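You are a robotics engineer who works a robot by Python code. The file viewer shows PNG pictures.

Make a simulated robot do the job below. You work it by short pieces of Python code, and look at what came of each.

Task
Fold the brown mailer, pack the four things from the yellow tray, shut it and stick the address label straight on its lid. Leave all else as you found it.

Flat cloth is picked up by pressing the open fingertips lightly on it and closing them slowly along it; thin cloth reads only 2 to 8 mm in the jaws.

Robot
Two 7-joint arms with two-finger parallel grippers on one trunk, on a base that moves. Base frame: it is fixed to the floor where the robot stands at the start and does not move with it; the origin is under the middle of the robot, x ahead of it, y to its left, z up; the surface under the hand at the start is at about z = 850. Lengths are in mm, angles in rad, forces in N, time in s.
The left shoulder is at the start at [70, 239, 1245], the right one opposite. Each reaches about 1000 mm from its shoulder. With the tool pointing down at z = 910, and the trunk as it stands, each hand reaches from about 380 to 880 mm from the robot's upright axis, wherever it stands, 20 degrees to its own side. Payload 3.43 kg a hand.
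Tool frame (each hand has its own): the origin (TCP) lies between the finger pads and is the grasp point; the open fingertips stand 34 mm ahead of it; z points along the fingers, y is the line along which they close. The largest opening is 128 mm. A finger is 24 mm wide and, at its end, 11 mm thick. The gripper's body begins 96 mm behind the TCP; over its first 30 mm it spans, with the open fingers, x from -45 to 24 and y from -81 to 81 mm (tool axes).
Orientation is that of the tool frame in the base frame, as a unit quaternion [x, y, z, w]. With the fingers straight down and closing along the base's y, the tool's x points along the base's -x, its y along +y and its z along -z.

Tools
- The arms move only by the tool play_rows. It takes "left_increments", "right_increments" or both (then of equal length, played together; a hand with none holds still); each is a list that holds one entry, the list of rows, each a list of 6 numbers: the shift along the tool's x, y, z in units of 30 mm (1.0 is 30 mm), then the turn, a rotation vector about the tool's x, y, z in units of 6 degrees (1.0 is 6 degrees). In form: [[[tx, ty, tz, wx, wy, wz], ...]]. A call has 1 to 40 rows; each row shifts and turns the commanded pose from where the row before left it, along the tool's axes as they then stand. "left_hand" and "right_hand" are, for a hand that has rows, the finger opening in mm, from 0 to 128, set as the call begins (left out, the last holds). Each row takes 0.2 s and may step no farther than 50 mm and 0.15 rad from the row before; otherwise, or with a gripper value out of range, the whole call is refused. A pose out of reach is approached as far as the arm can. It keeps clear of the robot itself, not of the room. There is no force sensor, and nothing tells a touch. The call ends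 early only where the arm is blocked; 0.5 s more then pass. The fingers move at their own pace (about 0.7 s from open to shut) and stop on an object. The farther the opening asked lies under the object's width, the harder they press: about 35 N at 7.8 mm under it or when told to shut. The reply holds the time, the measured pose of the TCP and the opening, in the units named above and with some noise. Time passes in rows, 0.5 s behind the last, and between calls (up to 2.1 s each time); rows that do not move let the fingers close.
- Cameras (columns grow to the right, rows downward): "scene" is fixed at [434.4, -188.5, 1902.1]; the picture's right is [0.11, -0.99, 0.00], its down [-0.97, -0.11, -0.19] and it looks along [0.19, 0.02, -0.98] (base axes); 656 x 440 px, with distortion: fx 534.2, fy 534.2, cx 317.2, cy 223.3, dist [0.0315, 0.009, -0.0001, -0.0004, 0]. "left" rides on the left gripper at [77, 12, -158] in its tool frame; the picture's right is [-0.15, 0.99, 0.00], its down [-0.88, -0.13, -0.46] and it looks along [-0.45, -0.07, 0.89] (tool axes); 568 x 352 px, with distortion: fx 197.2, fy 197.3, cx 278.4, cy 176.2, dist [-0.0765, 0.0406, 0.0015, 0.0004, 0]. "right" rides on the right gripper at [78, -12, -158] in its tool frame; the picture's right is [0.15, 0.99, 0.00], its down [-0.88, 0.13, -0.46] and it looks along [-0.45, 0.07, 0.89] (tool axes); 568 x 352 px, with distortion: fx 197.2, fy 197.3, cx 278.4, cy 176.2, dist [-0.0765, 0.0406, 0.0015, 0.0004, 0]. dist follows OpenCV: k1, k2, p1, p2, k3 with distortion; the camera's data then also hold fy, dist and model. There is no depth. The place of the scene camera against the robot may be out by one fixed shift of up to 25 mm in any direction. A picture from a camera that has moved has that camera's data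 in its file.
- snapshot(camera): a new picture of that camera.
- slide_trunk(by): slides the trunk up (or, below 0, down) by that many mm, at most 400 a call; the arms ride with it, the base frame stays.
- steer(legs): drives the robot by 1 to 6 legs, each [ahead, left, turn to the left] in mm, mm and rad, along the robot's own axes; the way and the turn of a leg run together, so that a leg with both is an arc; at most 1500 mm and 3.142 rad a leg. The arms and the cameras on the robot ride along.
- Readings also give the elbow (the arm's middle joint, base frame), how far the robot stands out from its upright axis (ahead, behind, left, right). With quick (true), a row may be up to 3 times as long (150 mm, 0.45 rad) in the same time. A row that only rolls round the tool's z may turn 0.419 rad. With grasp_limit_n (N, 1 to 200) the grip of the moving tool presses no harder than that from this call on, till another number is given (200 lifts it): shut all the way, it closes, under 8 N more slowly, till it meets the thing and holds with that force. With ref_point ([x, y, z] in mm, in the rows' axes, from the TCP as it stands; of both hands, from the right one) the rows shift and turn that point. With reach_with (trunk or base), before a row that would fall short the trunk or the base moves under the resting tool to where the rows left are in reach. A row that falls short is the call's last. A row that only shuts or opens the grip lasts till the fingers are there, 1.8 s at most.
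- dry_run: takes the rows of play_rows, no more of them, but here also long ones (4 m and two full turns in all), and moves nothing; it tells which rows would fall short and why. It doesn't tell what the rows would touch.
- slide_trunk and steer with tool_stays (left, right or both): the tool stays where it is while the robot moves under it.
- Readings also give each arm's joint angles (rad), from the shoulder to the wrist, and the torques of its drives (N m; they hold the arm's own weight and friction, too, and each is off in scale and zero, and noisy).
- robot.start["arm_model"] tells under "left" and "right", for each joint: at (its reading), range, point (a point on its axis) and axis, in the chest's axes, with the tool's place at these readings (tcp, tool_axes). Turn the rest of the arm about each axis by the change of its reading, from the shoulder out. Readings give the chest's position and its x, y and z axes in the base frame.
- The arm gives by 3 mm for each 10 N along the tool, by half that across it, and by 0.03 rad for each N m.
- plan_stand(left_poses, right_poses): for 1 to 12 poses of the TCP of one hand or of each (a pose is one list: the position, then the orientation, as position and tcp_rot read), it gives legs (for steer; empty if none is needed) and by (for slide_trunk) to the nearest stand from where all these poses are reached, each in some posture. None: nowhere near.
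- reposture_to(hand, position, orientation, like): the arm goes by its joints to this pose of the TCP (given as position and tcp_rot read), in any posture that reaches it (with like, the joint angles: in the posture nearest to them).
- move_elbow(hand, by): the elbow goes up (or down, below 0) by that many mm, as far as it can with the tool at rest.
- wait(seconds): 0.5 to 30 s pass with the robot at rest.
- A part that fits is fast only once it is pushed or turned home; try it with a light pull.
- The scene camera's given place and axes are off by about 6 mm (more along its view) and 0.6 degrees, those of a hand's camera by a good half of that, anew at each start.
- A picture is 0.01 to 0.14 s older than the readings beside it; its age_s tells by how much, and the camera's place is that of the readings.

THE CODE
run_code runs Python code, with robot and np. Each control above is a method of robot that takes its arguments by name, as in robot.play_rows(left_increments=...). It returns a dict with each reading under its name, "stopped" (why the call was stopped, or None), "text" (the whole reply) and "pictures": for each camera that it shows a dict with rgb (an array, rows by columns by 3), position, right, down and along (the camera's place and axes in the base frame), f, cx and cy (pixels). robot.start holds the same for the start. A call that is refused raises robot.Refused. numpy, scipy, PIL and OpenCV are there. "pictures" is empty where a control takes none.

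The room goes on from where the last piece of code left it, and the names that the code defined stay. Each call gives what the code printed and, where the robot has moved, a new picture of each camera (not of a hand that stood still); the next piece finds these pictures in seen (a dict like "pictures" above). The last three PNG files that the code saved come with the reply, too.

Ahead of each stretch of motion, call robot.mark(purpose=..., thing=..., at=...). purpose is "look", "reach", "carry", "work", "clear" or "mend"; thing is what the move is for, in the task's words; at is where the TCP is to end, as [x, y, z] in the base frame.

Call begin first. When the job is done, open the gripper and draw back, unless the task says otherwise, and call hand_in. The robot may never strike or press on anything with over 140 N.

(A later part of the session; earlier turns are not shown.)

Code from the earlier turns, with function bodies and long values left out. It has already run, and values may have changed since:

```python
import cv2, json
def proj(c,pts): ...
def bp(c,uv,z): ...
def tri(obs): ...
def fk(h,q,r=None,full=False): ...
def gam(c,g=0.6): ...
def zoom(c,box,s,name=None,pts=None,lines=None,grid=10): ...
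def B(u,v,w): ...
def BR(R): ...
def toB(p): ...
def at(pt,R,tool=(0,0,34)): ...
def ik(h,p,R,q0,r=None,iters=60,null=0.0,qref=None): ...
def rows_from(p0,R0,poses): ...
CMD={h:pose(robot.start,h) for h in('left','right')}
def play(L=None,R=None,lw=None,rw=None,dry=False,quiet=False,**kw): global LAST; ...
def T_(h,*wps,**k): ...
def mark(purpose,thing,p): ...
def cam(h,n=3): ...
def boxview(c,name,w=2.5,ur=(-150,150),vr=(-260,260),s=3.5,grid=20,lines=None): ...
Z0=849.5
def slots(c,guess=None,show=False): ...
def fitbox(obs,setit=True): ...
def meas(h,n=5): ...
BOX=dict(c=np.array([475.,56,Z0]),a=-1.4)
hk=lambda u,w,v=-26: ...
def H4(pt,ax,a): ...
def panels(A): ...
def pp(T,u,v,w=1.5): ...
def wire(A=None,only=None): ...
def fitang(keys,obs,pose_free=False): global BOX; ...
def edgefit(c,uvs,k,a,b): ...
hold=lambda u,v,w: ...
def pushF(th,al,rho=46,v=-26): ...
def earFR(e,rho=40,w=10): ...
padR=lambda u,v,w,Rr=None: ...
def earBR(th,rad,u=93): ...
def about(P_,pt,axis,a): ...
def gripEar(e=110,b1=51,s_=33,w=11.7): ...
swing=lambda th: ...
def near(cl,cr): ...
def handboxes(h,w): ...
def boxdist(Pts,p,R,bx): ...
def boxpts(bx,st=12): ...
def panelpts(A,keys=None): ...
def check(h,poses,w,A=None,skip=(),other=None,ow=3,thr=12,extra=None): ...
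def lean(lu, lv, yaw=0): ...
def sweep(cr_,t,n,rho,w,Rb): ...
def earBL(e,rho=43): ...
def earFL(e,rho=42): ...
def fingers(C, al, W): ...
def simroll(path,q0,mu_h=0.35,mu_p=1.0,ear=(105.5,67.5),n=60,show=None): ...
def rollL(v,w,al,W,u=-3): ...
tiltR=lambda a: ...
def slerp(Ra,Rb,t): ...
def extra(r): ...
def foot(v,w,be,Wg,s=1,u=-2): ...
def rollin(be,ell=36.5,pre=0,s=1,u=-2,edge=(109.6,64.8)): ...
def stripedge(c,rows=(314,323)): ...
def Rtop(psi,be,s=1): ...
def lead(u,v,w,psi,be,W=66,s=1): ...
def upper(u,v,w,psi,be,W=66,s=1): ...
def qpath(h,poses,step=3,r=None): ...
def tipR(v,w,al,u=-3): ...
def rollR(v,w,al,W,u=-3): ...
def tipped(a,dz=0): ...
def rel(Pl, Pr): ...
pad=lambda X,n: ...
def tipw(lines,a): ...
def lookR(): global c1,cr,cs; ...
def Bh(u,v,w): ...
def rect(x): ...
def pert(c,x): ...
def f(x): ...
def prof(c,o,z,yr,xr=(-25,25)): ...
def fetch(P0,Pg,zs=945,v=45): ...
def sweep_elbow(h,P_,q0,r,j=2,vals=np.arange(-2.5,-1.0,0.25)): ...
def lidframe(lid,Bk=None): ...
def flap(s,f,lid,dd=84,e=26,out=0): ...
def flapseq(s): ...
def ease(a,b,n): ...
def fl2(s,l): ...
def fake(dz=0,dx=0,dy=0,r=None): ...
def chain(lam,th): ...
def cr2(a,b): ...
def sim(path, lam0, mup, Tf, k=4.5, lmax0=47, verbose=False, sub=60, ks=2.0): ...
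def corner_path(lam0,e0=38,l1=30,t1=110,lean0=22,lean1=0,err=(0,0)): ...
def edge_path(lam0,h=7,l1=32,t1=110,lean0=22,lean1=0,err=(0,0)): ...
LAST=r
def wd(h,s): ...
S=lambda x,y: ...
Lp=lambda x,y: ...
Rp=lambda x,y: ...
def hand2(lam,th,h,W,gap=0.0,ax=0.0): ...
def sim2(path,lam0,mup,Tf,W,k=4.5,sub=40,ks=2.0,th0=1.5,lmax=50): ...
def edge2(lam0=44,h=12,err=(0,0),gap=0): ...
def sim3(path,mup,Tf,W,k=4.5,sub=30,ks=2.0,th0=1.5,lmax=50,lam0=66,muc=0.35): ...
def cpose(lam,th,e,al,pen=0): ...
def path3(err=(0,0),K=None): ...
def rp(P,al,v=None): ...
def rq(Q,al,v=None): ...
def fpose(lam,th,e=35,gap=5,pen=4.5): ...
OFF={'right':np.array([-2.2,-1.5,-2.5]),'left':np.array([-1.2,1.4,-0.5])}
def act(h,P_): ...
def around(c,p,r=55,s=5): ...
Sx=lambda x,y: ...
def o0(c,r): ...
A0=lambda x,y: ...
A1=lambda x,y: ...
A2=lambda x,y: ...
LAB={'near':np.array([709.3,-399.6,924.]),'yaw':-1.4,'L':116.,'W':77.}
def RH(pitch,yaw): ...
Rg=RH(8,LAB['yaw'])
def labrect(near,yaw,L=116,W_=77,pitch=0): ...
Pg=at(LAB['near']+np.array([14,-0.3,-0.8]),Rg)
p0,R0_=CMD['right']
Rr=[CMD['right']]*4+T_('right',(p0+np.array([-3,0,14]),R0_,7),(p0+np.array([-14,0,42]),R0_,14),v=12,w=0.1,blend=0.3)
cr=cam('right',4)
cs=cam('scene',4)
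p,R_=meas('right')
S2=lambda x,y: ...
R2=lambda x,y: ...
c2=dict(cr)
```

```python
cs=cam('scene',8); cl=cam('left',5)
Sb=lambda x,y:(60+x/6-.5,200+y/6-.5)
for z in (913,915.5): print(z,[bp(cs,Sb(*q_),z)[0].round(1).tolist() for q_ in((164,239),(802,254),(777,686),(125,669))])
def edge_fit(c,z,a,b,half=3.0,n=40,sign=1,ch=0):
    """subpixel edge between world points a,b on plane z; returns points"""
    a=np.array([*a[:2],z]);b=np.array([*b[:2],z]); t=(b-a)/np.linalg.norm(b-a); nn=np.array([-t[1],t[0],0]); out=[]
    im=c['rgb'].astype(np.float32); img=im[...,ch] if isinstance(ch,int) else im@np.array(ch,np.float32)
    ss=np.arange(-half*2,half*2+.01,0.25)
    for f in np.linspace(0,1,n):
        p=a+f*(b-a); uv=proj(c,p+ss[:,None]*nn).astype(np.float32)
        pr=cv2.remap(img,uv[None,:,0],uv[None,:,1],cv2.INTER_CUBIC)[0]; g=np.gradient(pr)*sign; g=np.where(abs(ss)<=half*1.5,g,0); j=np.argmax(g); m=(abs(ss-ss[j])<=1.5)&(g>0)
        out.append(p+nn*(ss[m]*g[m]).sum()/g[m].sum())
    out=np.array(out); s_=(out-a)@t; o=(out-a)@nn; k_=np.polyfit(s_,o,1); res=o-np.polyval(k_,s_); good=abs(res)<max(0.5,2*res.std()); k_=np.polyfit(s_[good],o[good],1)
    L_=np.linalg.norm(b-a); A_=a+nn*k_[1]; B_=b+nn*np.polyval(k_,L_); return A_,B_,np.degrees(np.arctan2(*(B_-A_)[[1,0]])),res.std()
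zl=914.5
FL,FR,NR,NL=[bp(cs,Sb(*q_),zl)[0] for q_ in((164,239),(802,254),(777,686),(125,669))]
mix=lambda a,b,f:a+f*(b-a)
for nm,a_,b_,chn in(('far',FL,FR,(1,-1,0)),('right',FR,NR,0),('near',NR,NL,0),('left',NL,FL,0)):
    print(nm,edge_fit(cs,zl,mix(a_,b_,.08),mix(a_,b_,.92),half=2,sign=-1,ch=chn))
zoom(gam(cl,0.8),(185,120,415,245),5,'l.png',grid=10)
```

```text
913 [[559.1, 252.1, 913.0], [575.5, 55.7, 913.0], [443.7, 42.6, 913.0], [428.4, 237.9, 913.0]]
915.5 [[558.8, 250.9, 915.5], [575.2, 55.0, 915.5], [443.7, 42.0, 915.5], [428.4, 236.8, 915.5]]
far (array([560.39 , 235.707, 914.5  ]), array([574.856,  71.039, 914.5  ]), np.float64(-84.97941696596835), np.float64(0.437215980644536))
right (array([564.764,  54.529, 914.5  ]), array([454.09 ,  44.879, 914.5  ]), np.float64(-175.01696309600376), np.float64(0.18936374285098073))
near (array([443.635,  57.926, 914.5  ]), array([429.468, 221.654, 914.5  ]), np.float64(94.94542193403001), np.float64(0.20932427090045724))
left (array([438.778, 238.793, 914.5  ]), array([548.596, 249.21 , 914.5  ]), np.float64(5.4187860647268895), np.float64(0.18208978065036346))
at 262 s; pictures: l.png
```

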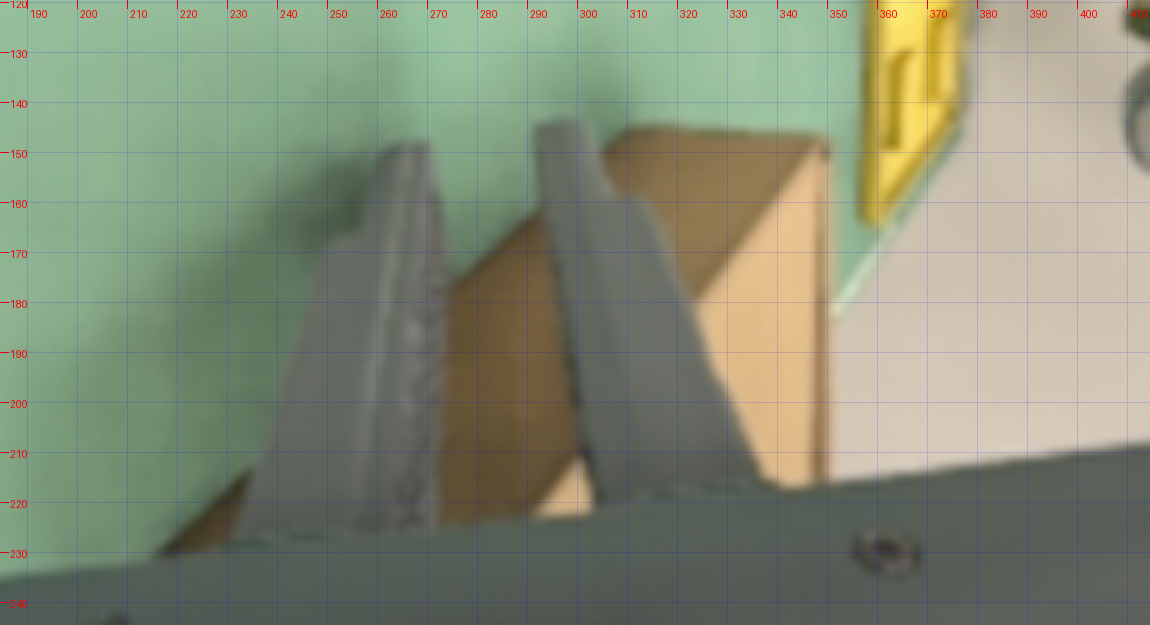

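```python
BOX['c']=np.array([502.1,146.9,Z0]); BOX['a']=5.05; VL=-12.
OFF['right']=np.array([-1.6,-2.4,-0.9]); OFF['left']=np.array([-2.2,0.7,-1.0])
Rl=RH(8,BOX['a']-0.1)
def rl(u,w,v=None): return act('right',at(B(u,VL if v is None else v,w),Rl))
Rv=BR(lean(0,0,180))
def ll(u,w,v=None): return act('left',at(B(u,VL if v is None else v,w),Rv))
p0,R0_=CMD['right']
Rw=[(p0+np.array([-30,30,28]),R0_,25),at((560,-150,1010),slerp(R0_,Rl,0.6)),rl(-30,135,-90),rl(-34,118)+(22,)]
Rr=T_('right',*Rw,v=40,w=0.1,blend=1.0)
pl,Rl0=CMD['left']
Lw=[(pl+np.array([3,8,45]),slerp(Rl0,Rv,0.2)),at(B(85,0,118),slerp(Rl0,Rv,0.7)),ll(50,120)]
Ll=T_('left',*Lw,v=30,w=0.1,blend=0.8); print(len(Rr),len(Ll))
Ll=[CMD['left']]*(len(Rr)-len(Ll)-1)+Ll
more=T_('right',*Rw,rl(-42.5,79),rl(-75,82),rl(-100,95),v=40,w=0.1,blend=1.0)
moreL=T_('left',*Lw,ll(48,62),ll(-46,60),v=30,w=0.1)
nn=max(len(more),len(moreL))
print(robot.dry_run(right_increments=[rows_from(*CMD['right'],pad(more,nn))],left_increments=[rows_from(*CMD['left'],pad(moreL,nn))])['text'])
qpath('right',more,3); qpath('left',moreL,3)
print([toB(p+R_[:,2]*34).round(0).tolist() for p,R_ in Ll[-13:]])
```

```text
19 12
left hand would fall short: row 5, 6, 7, 8, 9, 10, 11 (row 5: joint 3, 5 at its end (1 is at the shoulder); short by 13.0 mm and 0.105 rad; another posture of the arm reaches the last pose; with reach_with the robot looks for a place from which the rows are in reach)
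0 [ 1.05  1.11 -1.99  1.24 -1.26 -0.78  1.41] 0.0 [ 229. -387. 1274.]
3 [ 1.07  1.22 -1.98  1.59 -1.09 -0.86  1.1 ] 0.0 [ 195. -409. 1297.]
6 [ 1.02  1.22 -2.    1.9  -0.98 -1.06  0.81] 0.0 [ 190. -409. 1291.]
9 [ 0.95  1.11 -2.02  2.12 -0.93 -1.3   0.59] 0.0 [ 213. -388. 1256.]
12 [ 0.84  0.89 -2.02  2.2  -0.93 -1.54  0.4 ] 0.0 [ 255. -331. 1188.]
15 [ 0.75  0.66 -2.    2.19 -0.93 -1.7   0.26] 0.0 [ 280. -257. 1125.]
18 [ 0.69  0.52 -1.99  2.08 -0.94 -1.75  0.24] 0.0 [ 282. -205. 1088.]
21 [ 0.6   0.51 -2.05  2.12 -1.06 -1.84  0.2 ] 0.0 [ 253. -202. 1066.]
0 [ 1.45  0.19 -2.54  1.25 -2.41 -0.51  2.26] 0.0 [ 465.  523. 1320.]
3 [ 1.67  0.13 -2.57  1.45 -2.86 -0.28  2.85] 4.9 [ 475.  498. 1411.]
6 [ 1.94 -0.18 -2.57  1.56 -2.72 -0.28  3.  ] 234.0 [ 447.  369. 1520.]
9 [ 2.18 -0.4  -2.57  1.61 -2.54 -0.42  3.  ] 385.2 [ 381.  278. 1593.]
12 [ 2.13 -0.4  -2.57  1.56 -2.53 -0.4   3.  ] 432.4 [ 390.  278. 1576.]
15 [ 2.17 -0.4  -2.57  1.74 -2.38 -0.27  3.  ] 351.1 [ 382.  278. 1592.]
16 [ 2.18 -0.4  -2.57  1.75 -2.36 -0.26  3.  ] 342.1 [ 381.  278. 1593.]
[[103.0, 2.0, 30.0], [103.0, 4.0, 36.0], [105.0, 9.0, 53.0], [105.0, 12.0, 69.0], [102.0, 11.0, 80.0], [98.0, 8.0, 89.0], [94.0, 5.0, 98.0], [90.0, 3.0, 107.0], [84.0, -0.0, 115.0], [75.0, -4.0, 119.0], [65.0, -8.0, 120.0], [55.0, -12.0, 121.0], [52.0, -13.0, 121.0]]
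at 262 s; pictures: scene
```

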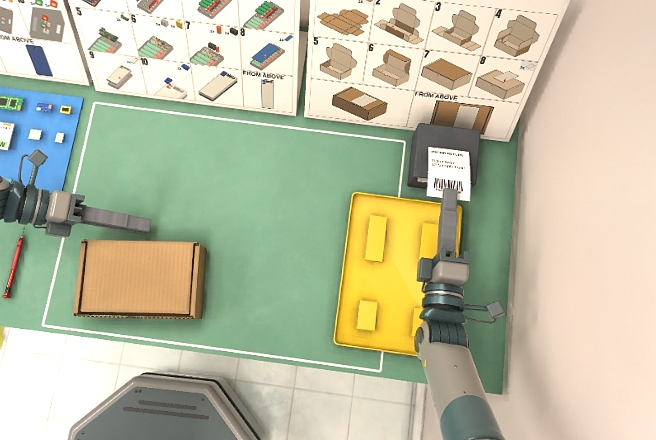

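```python
for nm,Lw in (('a',[at(B(106,0,48),slerp(Rl0,Rv,0.45)),at(B(98,-6,95),slerp(Rl0,Rv,0.95)),ll(50,120)]),
              ('b',[at(B(106,-4,42),slerp(Rl0,Rv,0.6)),at(B(100,-10,90),Rv),ll(50,120)]),
              ('c',[at(B(106,-4,42),BR(lean(6,25,180))),at(B(100,-10,90),BR(lean(6,3,180))),ll(50,120)])):
    moreL=T_('left',*Lw,ll(48,62),ll(-46,60),v=30,w=0.11,blend=0.7)
    print(nm,robot.dry_run(left_increments=[rows_from(*CMD['left'],moreL)])['text'])
    qpath('left',moreL,3)
```

```text
a left hand would fall short: row 5, 6, 7, 8, 9, 10 (row 5: joint 3, 5 at its end (1 is at the shoulder); short by 8.0 mm and 0.105 rad; another posture of the arm reaches the last pose; with reach_with the robot looks for a place from which the rows are in reach)
0 [ 1.45  0.18 -2.54  1.24 -2.41 -0.51  2.26] 0.0 [ 465.  520. 1316.]
3 [ 1.61  0.06 -2.57  1.35 -2.86 -0.28  2.89] 35.4 [ 477.  469. 1387.]
6 [ 1.9  -0.27 -2.57  1.47 -2.69 -0.33  3.  ] 319.2 [ 441.  329. 1503.]
9 [ 2.17 -0.4  -2.57  1.54 -2.58 -0.47  3.  ] 432.8 [ 383.  278. 1590.]
12 [ 2.14 -0.4  -2.57  1.58 -2.52 -0.4   3.  ] 426.8 [ 387.  278. 1582.]
15 [ 2.17 -0.4  -2.57  1.74 -2.38 -0.27  3.  ] 351.6 [ 382.  278. 1592.]
16 [ 2.18 -0.4  -2.57  1.75 -2.36 -0.26  3.  ] 342.1 [ 381.  278. 1593.]
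b left hand would fall short: row 5, 6, 7, 8, 9, 10 (row 5: joint 3, 5 at its end (1 is at the shoulder); short by 6.0 mm and 0.14 rad; another posture of the arm reaches the last pose; with reach_with the robot looks for a place from which the rows are in reach)
0 [ 1.44  0.18 -2.54  1.24 -2.41 -0.51  2.26] 0.0 [ 465.  520. 1315.]
3 [ 1.59  0.06 -2.57  1.33 -2.86 -0.28  2.88] 26.0 [ 476.  470. 1376.]
6 [ 1.85 -0.26 -2.57  1.43 -2.72 -0.32  3.  ] 309.9 [ 449.  336. 1481.]
9 [ 2.13 -0.4  -2.57  1.49 -2.61 -0.48  3.  ] 457.0 [ 390.  278. 1576.]
12 [ 2.18 -0.4  -2.57  1.58 -2.54 -0.43  3.  ] 424.1 [ 380.  278. 1595.]
15 [ 2.16 -0.4  -2.57  1.69 -2.42 -0.31  3.  ] 376.8 [ 384.  278. 1589.]
17 [ 2.18 -0.4  -2.57  1.75 -2.36 -0.26  3.  ] 342.1 [ 381.  278. 1593.]
c left hand would fall short: row 4, 5, 6, 7, 8, 9 (row 4: joint 3, 5 at its end (1 is at the shoulder); short by 3.0 mm and 0.07 rad; another posture of the arm reaches the last pose; with reach_with the robot looks for a place from which the rows are in reach)
0 [ 1.45  0.17 -2.54  1.23 -2.41 -0.52  2.27] 0.0 [ 466.  518. 1316.]
3 [ 1.59  0.03 -2.57  1.27 -2.86 -0.38  2.94] 55.6 [ 476.  458. 1378.]
6 [ 1.86 -0.27 -2.57  1.36 -2.75 -0.47  3.  ] 344.3 [ 446.  330. 1484.]
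9 [ 2.13 -0.4  -2.57  1.49 -2.63 -0.54  3.  ] 445.1 [ 389.  278. 1578.]
12 [ 2.14 -0.4  -2.57  1.58 -2.53 -0.4   3.  ] 427.1 [ 387.  278. 1582.]
15 [ 2.17 -0.4  -2.57  1.73 -2.38 -0.27  3.  ] 351.9 [ 382.  278. 1592.]
16 [ 2.18 -0.4  -2.57  1.75 -2.36 -0.26  3.  ] 342.1 [ 381.  278. 1593.]
at 262 s; pictures: scene
```

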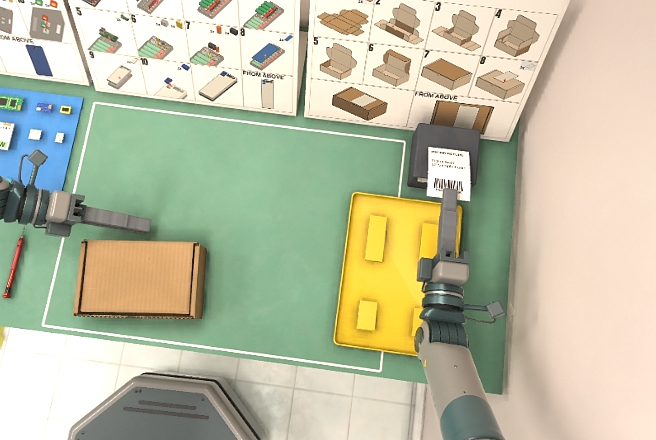

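```python
q0=np.array(LAST['left_joint angles']); Pt=ll(50,120)
qt,e,el=ik('left',Pt[0],Pt[1],[1.6,.3,-2.1,1.8,-1.8,1.0,1.4],LAST,null=0.3); print(qt.round(2),e,el.round(0))
for f in np.linspace(0,1,7):
    t_,Rt=fk('left',q0+f*(qt-q0),LAST)[:2]; print(round(f,2),toB(t_+Rt[:,2]*34).round(0),Rt[:,2].round(2),Rt[:,0].round(2))
Rm=[fk('left',q0+f*(qt-q0),LAST)[1] for f in (0.2,0.4,0.6,0.8)]
Lw=[at(B(104,6,60),Rm[0]),at(B(104,6,90),Rm[1]),at(B(92,0,114),Rm[2]),at(B(72,-6,123),Rm[3]),ll(50,120)]
moreL=T_('left',*Lw,ll(48,62),ll(-46,60),v=30,w=0.11,blend=0.7)
print(robot.dry_run(left_increments=[rows_from(*CMD['left'],moreL)])['text'])
qpath('left',moreL,2)
```

```text
[ 1.4   0.06 -1.76  1.44 -1.71  1.35  1.49] 1.8402010854443304e-13 [ 470.  457. 1318.]
0.0 [97.  1. 33.] [ 0.01 -0.82 -0.57] [1.   0.01 0.01]
0.17 [141. -33.  37.] [ 0.2  -0.74 -0.64] [0.98 0.15 0.13]
0.33 [165. -48.  43.] [ 0.31 -0.62 -0.72] [0.95 0.24 0.2 ]
0.5 [166. -51.  50.] [ 0.34 -0.47 -0.82] [0.93 0.28 0.22]
0.67 [144. -45.  63.] [ 0.28 -0.31 -0.91] [0.94 0.26 0.2 ]
0.83 [103. -32.  85.] [ 0.16 -0.15 -0.98] [0.97 0.2  0.13]
1.0 [ 52. -13. 121.] [-0.  0. -1.] [1.   0.09 0.  ]
every row is in reach
0 [ 1.43  0.21 -2.49  1.27 -2.4  -0.46  2.21] 0.0 [ 462.  533. 1312.]
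2 [ 1.41  0.36 -2.23  1.54 -2.33  0.01  1.99] 0.0 [ 448.  589. 1311.]
4 [ 1.39  0.4  -2.03  1.71 -2.38  0.46  2.02] 0.0 [ 445.  600. 1309.]
6 [ 1.52  0.28 -2.07  1.75 -2.19  0.7   2.06] 0.0 [ 466.  552. 1360.]
8 [ 1.63  0.14 -2.12  1.68 -1.85  0.8   1.9 ] 0.0 [ 475.  494. 1403.]
10 [ 1.64  0.03 -2.12  1.53 -1.54  0.94  1.63] 0.0 [ 476.  448. 1410.]
12 [ 1.59 -0.03 -2.13  1.41 -1.45  1.03  1.49] 0.0 [ 474.  419. 1385.]
14 [ 1.55 -0.05 -2.17  1.46 -1.52  0.98  1.59] 0.0 [ 473.  413. 1369.]
16 [ 1.58 -0.07 -2.19  1.62 -1.6   0.95  1.79] 0.0 [ 473.  405. 1379.]
17 [ 1.58 -0.07 -2.2   1.65 -1.62  0.94  1.83] 0.0 [ 472.  403. 1380.]
at 262 s; pictures: scene
```

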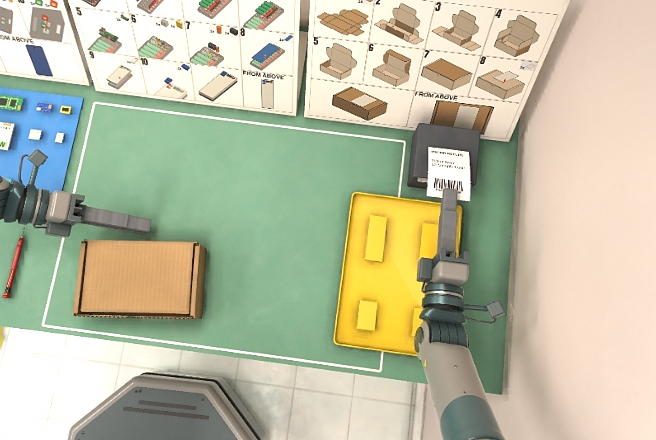

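```python
Lw=[at(B(106,6,62),Rm[0]),at(B(106,6,92),Rm[1]),at(B(92,0,114),Rm[2]),at(B(72,-6,123),Rm[3]),ll(50,120)]
Ll=T_('left',*Lw,v=30,w=0.1,blend=0.7); Ll=[CMD['left']]*max(0,len(Rr)-len(Ll)-2)+Ll; Ll=pad(Ll,len(Rr))
c_=BOX['c'].copy(); BOX['c']=B(-5,0,0); check('left',Ll,28,thr=14,other=Rr[-1]); check('right',Rr,2,thr=30,other=Ll[-1],ow=28); BOX['c']=c_
rr=robot.dry_run(right_increments=[rows_from(*CMD['right'],Rr)],left_increments=[rows_from(*CMD['left'],Ll)]); print(rr['text'])
if 'every row' in rr['text']:
    mark('carry','address label',rl(-42.5,79)[0])
    r=play(L=Ll,R=Rr,lw=28)
    cs=cam('scene',6); cl=cam('left',6); cr=cam('right',6)
    lidr=[[B(-65.8,-97.5,62),B(65.8,-97.5,66),B(65.8,97.5,66),B(-65.8,97.5,62),B(-65.8,-97.5,62)]]
    zoom(cs,(60,200,230,340),6,'s.png',grid=10,lines=lidr)
    zoom(gam(cl,0.9),(150,40,420,240),4,'l.png',grid=10,lines=lidr)
    zoom(gam(cr,0.8),(240,50,400,230),6,'r.png',grid=10,lines=lidr)
```

```text
clear<14: {'tip-/table': (9.5, 0)}
clear<30: {}
every row is in reach
L tcp [ 554.2  138.  1002.3] tipB [ 51.1 -13.3 118.8] err [-1.  -0.6 -2.2] [0.2 0.  0.2] w 27.9 q [ 1.64 -0.03 -2.12  1.45 -1.42  1.04  1.52] elb [ 473.  422. 1409.] tq [40.4  2.   8.8 -1.4  0.   0.  -0.3]
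R tcp [437.9 129.9 970.8] tipB [-31.8 -11.3 116.6] err [ 0.6 -1.5 -2.3] [-0.  -0.1  0.1] w 0.3 q [ 0.67  0.54 -1.94  2.12 -0.95 -1.73  0.18] elb [ 272. -210. 1085.] tq [12.9  5.9  5.3  7.9 -1.  -0.   0. ]
t 266.3 chest [-19.2, 224.6, 1392.8] stopped None
at 266 s; pictures: scene, right, left, s.png, l.png, r.png
```

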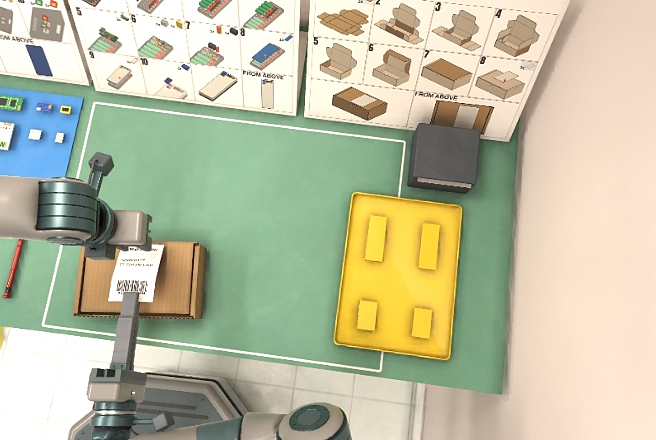

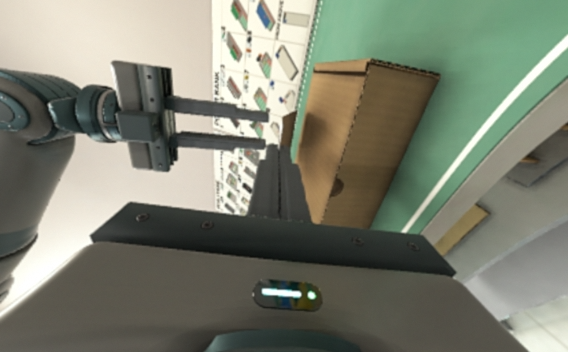

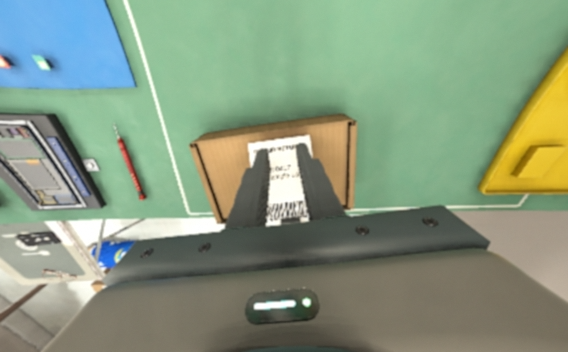

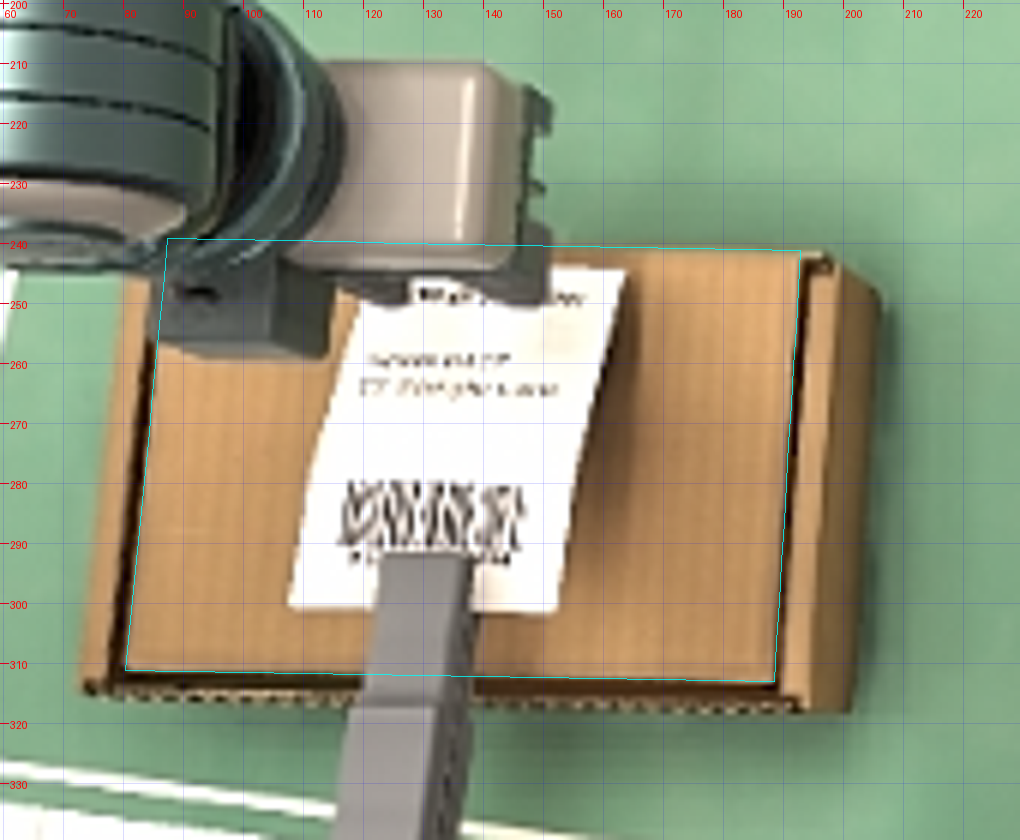

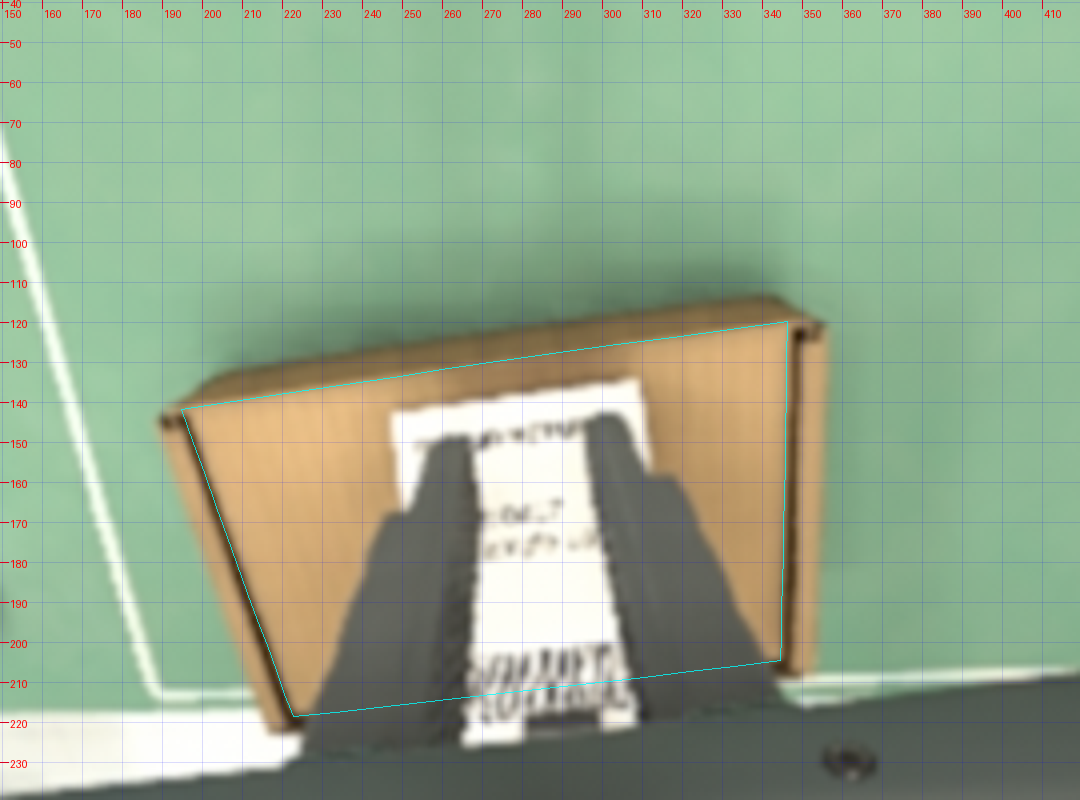

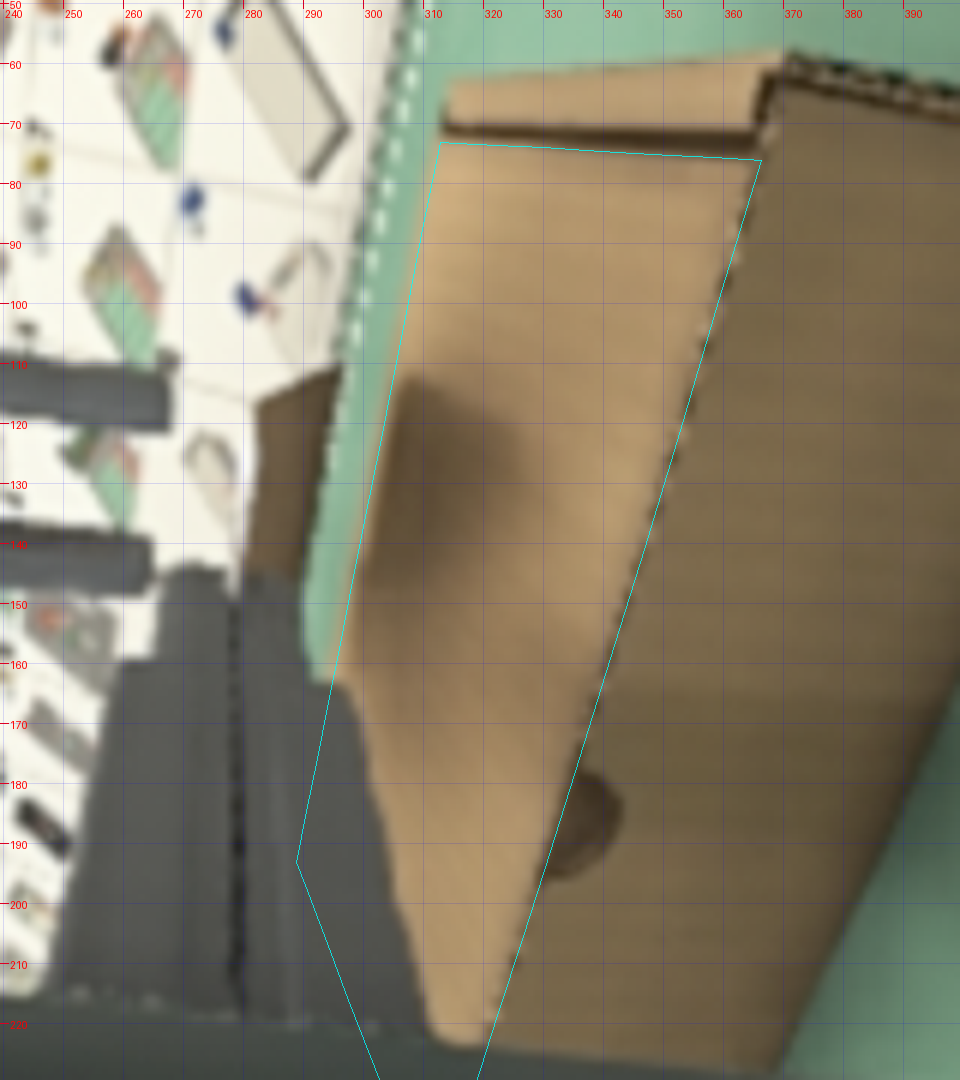

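```python
Lq=lambda x,y:(150+x/4-.5,40+y/4-.5); Rq=lambda x,y:(240+x/6-.5,50+y/6-.5)
fr_,res=tri([(cs,Sb(626,270)),(cl,Lq(638,380)),(cr,Rq(343,367))]); print('farR',toB(fr_).round(1),res)
zf=fr_[2]
fl_=bp(cl,Lq(391,413),zf)[0]; fr2=bp(cl,Lq(638,380),zf)[0]; print('left cam far',toB(fl_).round(1),toB(fr2).round(1))
p,R_=meas('right'); tip=p+R_[:,2]*34; print('tip',toB(tip).round(1),'yaw',np.degrees(np.arctan2(R_[1,2],R_[0,2]))-BOX['a'],'roll',np.degrees(np.arcsin(R_[2,0])))
zn=tip[2]+2; nl_=bp(cs,Sb(289,606),zn)[0]; nr_=bp(cs,Sb(556,611),zn)[0]; print('near',toB(nl_).round(1),toB(nr_).round(1))
e1=edge_fit(cl,zf,mix(fl_,fr2,.08),mix(fl_,fr2,.92),half=2.5,sign=-1,ch=2); print('label far edge (left cam)',toB(e1[0]).round(1),toB(e1[1]).round(1),e1[2]+90)
e2=edge_fit(cl,Z0+64,B(50,-97.5,64),B(-40,-97.5,64),half=2,sign=-1,ch=0); print('lid right edge (left cam)',toB(e2[0]).round(1),toB(e2[1]).round(1),e2[2]+180)
e2=edge_fit(cl,Z0+64,B(-40,97.5,64),B(50,97.5,64),half=2,sign=-1,ch=0); print('lid left edge (left cam)',toB(e2[0]).round(1),toB(e2[1]).round(1),e2[2])
e2=edge_fit(cl,Z0+66,B(65.8,90,66),B(65.8,-90,66),half=2,sign=-1,ch=0); print('lid far edge (left cam)',toB(e2[0]).round(1),toB(e2[1]).round(1),e2[2]+90)
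boxview(cl,'l.png',w=zf-Z0,ur=(-90,90),vr=(-125,125),s=4.5,grid=10)
print(toB(meas('left')[0]+CMD['left'][1][:,2]*34))
```

```text
farR [ 57.2 -47.7  80.8] [array([-0.3, -0.4]), array([-0.5,  0.8]), array([ 0.5, -0.9])]
left cam far [58.6 26.7 80.8] [ 58.1 -48.4  80.8]
tip [-31.7 -11.5 116.8] yaw -0.20377916007740904 roll -0.048679704153980895
near [-48.6  28.6 118.8] [-48.8 -47.3 118.8]
label far edge (left cam) [58.5 20.7 80.8] [ 58.3 -42.4  80.8] 4.873056314195637
lid right edge (left cam) [ 50.  -98.8  64. ] [-40.  -97.6  64. ] 4.277654901534788
lid left edge (left cam) [-40.   96.1  64. ] [50.  96.6 64. ] 5.377272596020604
lid far edge (left cam) [66.5 90.  66. ] [ 65.7 -90.   66. ] 4.789846870757131
[ 50.278 -14.728 119.617]
at 266 s; pictures: l.png
```

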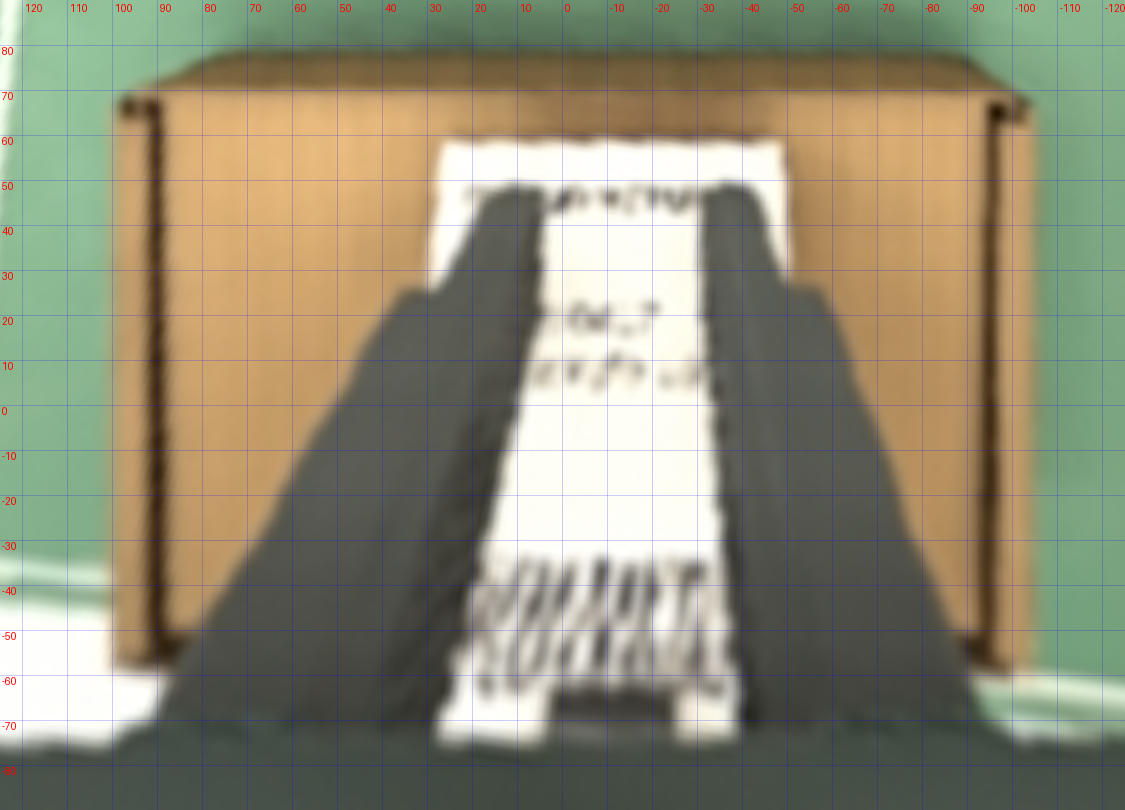

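```python
pr,Rr0=CMD['right']; t0=toB(tip)
def rl2(u,w): return (pr+B(u,t0[1],w)-B(*t0),Rr0)
Rr=T_('right',rl2(-32.6,102)+(8,),rl2(-37,91)+(6,),rl2(-40.3,79.5)+(6,),v=8,blend=0.3)
Ll=T_('left',ll(46,92,-10)+(8,),ll(45,70,-10)+(7,),ll(45,62,-10)+(4,),v=8,blend=0.3); print(len(Rr),len(Ll))
mark('work','address label',Ll[-1][0])
r=play(L=Ll,R=Rr)
cs=cam('scene',4); cl=cam('left',4); cr=cam('right',4)
zoom(cs,(60,200,230,340),6,'s.png',grid=10,lines=lidr)
zoom(gam(cl,0.9),(150,60,420,240),4,'l.png',grid=10,lines=lidr)
zoom(gam(cr,0.8),(230,60,360,230),6,'r.png',grid=10)
for h in ('left','right'): p,R_=meas(h); print(h,toB(p+R_[:,2]*34).round(1),(p-CMD[h][0]).round(1))
```

```text
8 11
L tcp [548.9 139.9 950.3] tipB [ 46.1 -11.   66.8] err [-1.1 -0.3  3.8] [ 0.1 -0.2  0.2] w 27.9 q [ 1.57 -0.05 -2.17  1.4  -1.47  0.98  1.52] elb [ 470.  412. 1373.] tq [34.1 -0.3  6.8 -1.7 -0.2 -0.4 -0.2]
R tcp [426.5 128.3 934.2] tipB [-43.3 -12.   80.1] err [-2.3 -2.4 -1.6] [ 0.  -0.2 -0.1] w 0.3 q [ 0.63  0.53 -1.96  2.03 -0.99 -1.71  0.26] elb [ 260. -205. 1073.] tq [12.6  4.6  4.8  6.8 -1.   0.2  0. ]
t 269.6 chest [-20.5, 224.3, 1391.5] stopped None
left [ 47.1 -11.7  66.1] [-0.1 -0.8  3.1]
right [-43.  -12.1  77.2] [-2.  -2.6 -4.6]
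at 270 s; pictures: scene, right, left, s.png, l.png, r.png
```

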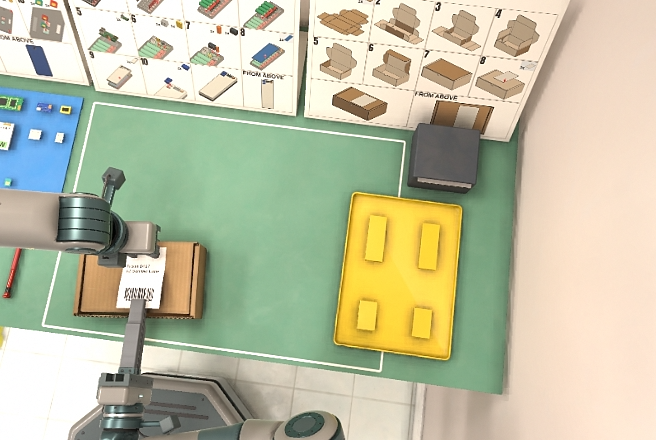

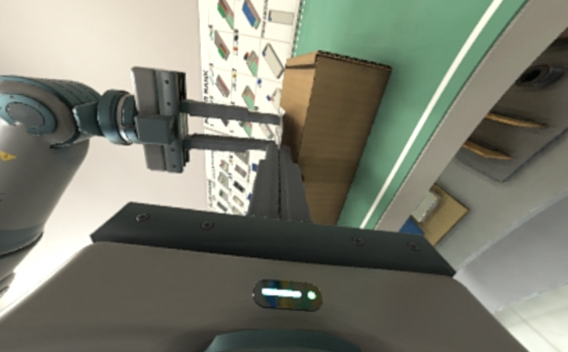

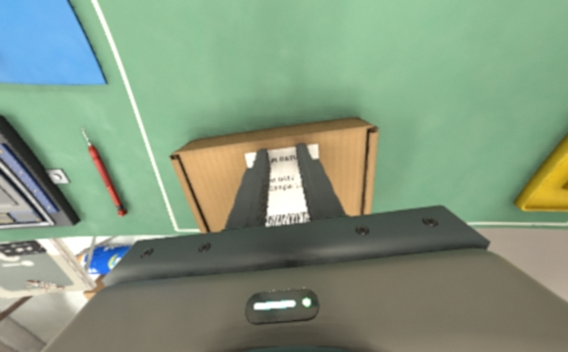

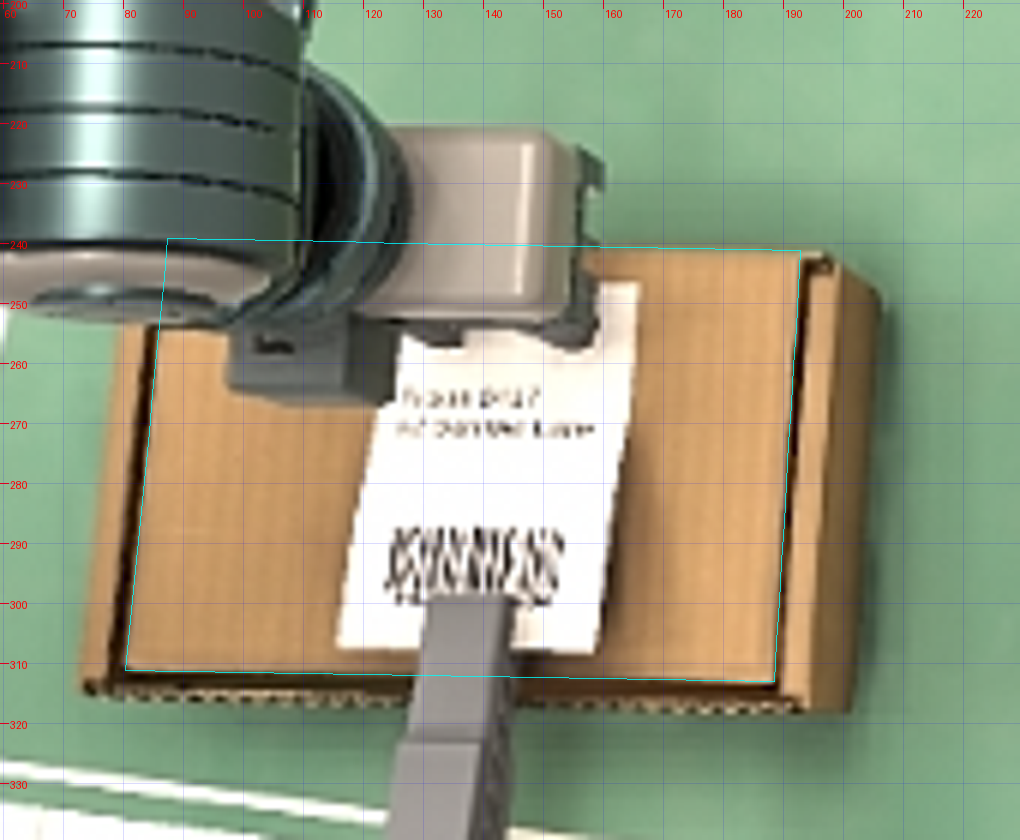

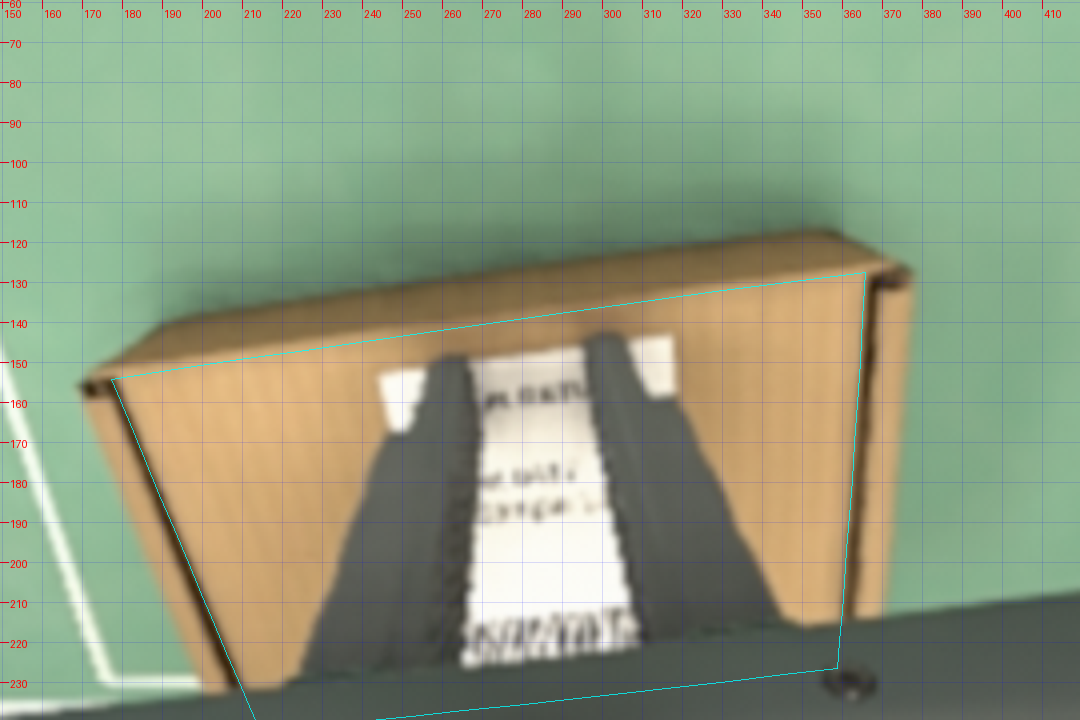

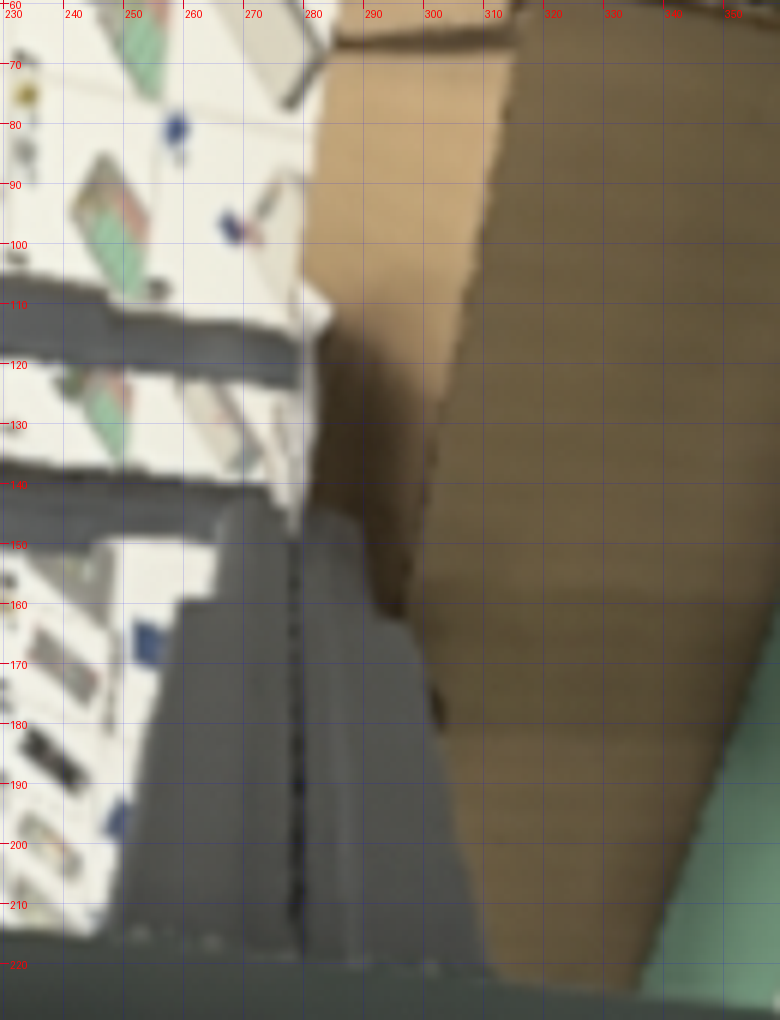

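```python
a_,b_=bp(cl,(244,152.7),Z0+66)[0],bp(cl,(317.5,143),Z0+66)[0]; print('far',toB(a_).round(1),toB(b_).round(1))
a2,b2=bp(cs,Sb(338,647),Z0+81)[0],bp(cs,Sb(595,653),Z0+81)[0]; print('near',toB(a2).round(1),toB(b2).round(1),'farR scene',toB(bp(cs,Sb(640,283),Z0+66)[0]).round(1))
pr,Rr0=CMD['right']; U=B(1,0,0)-B(0,0,0); V=B(0,1,0)-B(0,0,0); Zv=np.array([0,0,1.])
Rr=[(pr+2*Zv,Rr0)]*2+T_('right',(pr-10*U+3*Zv,Rr0,8),(pr-32*U+6*Zv,Rr0,12),(pr-45*U-60*V+20*Zv,Rr0,28),(pr-40*U-170*V+50*Zv,Rr0,36),v=20,blend=0.5)
rr=robot.dry_run(right_increments=[rows_from(*CMD['right'],Rr)]); print(len(Rr),rr['text'])
if 'every row' in rr['text']:
    mark('clear','address label',Rr[-1][0])
    r=play(R=Rr,rw=8,grasp_limit_n=200)
    cs=cam('scene',4); cl=cam('left',4); cr=cam('right',4)
    zoom(cs,(60,200,230,340),6,'s.png',grid=10,lines=lidr)
    zoom(gam(cl,0.9),(150,60,420,240),4,'l.png',grid=10,lines=lidr)
```

```text
far [56.9 27.1 66. ] [ 56.4 -48.9  66. ]
near [-58.5  27.7  81. ] [-59.1 -48.3  81. ] farR scene [ 54.7 -48.6  66. ]
13 every row is in reach
L tcp [549.1 139.8 950.3] tipB [ 46.3 -11.1  66.8] err [-0.9 -0.4  3.8] [ 0.1 -0.2  0.2] w 27.9 q [ 1.57 -0.05 -2.17  1.4  -1.47  0.98  1.52] elb [ 474.  414. 1372.] tq [35.1  0.6  6.9 -1.  -0.2 -0.4 -0.2]
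R tcp [402.  -42.8 982.7] tipB [ -82.7 -180.3  128.6] err [-1.9 -0.6 -3.1] [-0.2 -0.3 -0.1] w 8.6 q [ 0.66  0.99 -2.01  2.25 -1.13 -1.55  0.41] elb [ 196. -359. 1183.] tq [ 8.8 14.1  3.8  7.6 -1.  -0.4 -0. ]
t 272.7 chest [-19.5, 224.5, 1392.8] stopped None
at 273 s; pictures: scene, right, s.png, l.png
```

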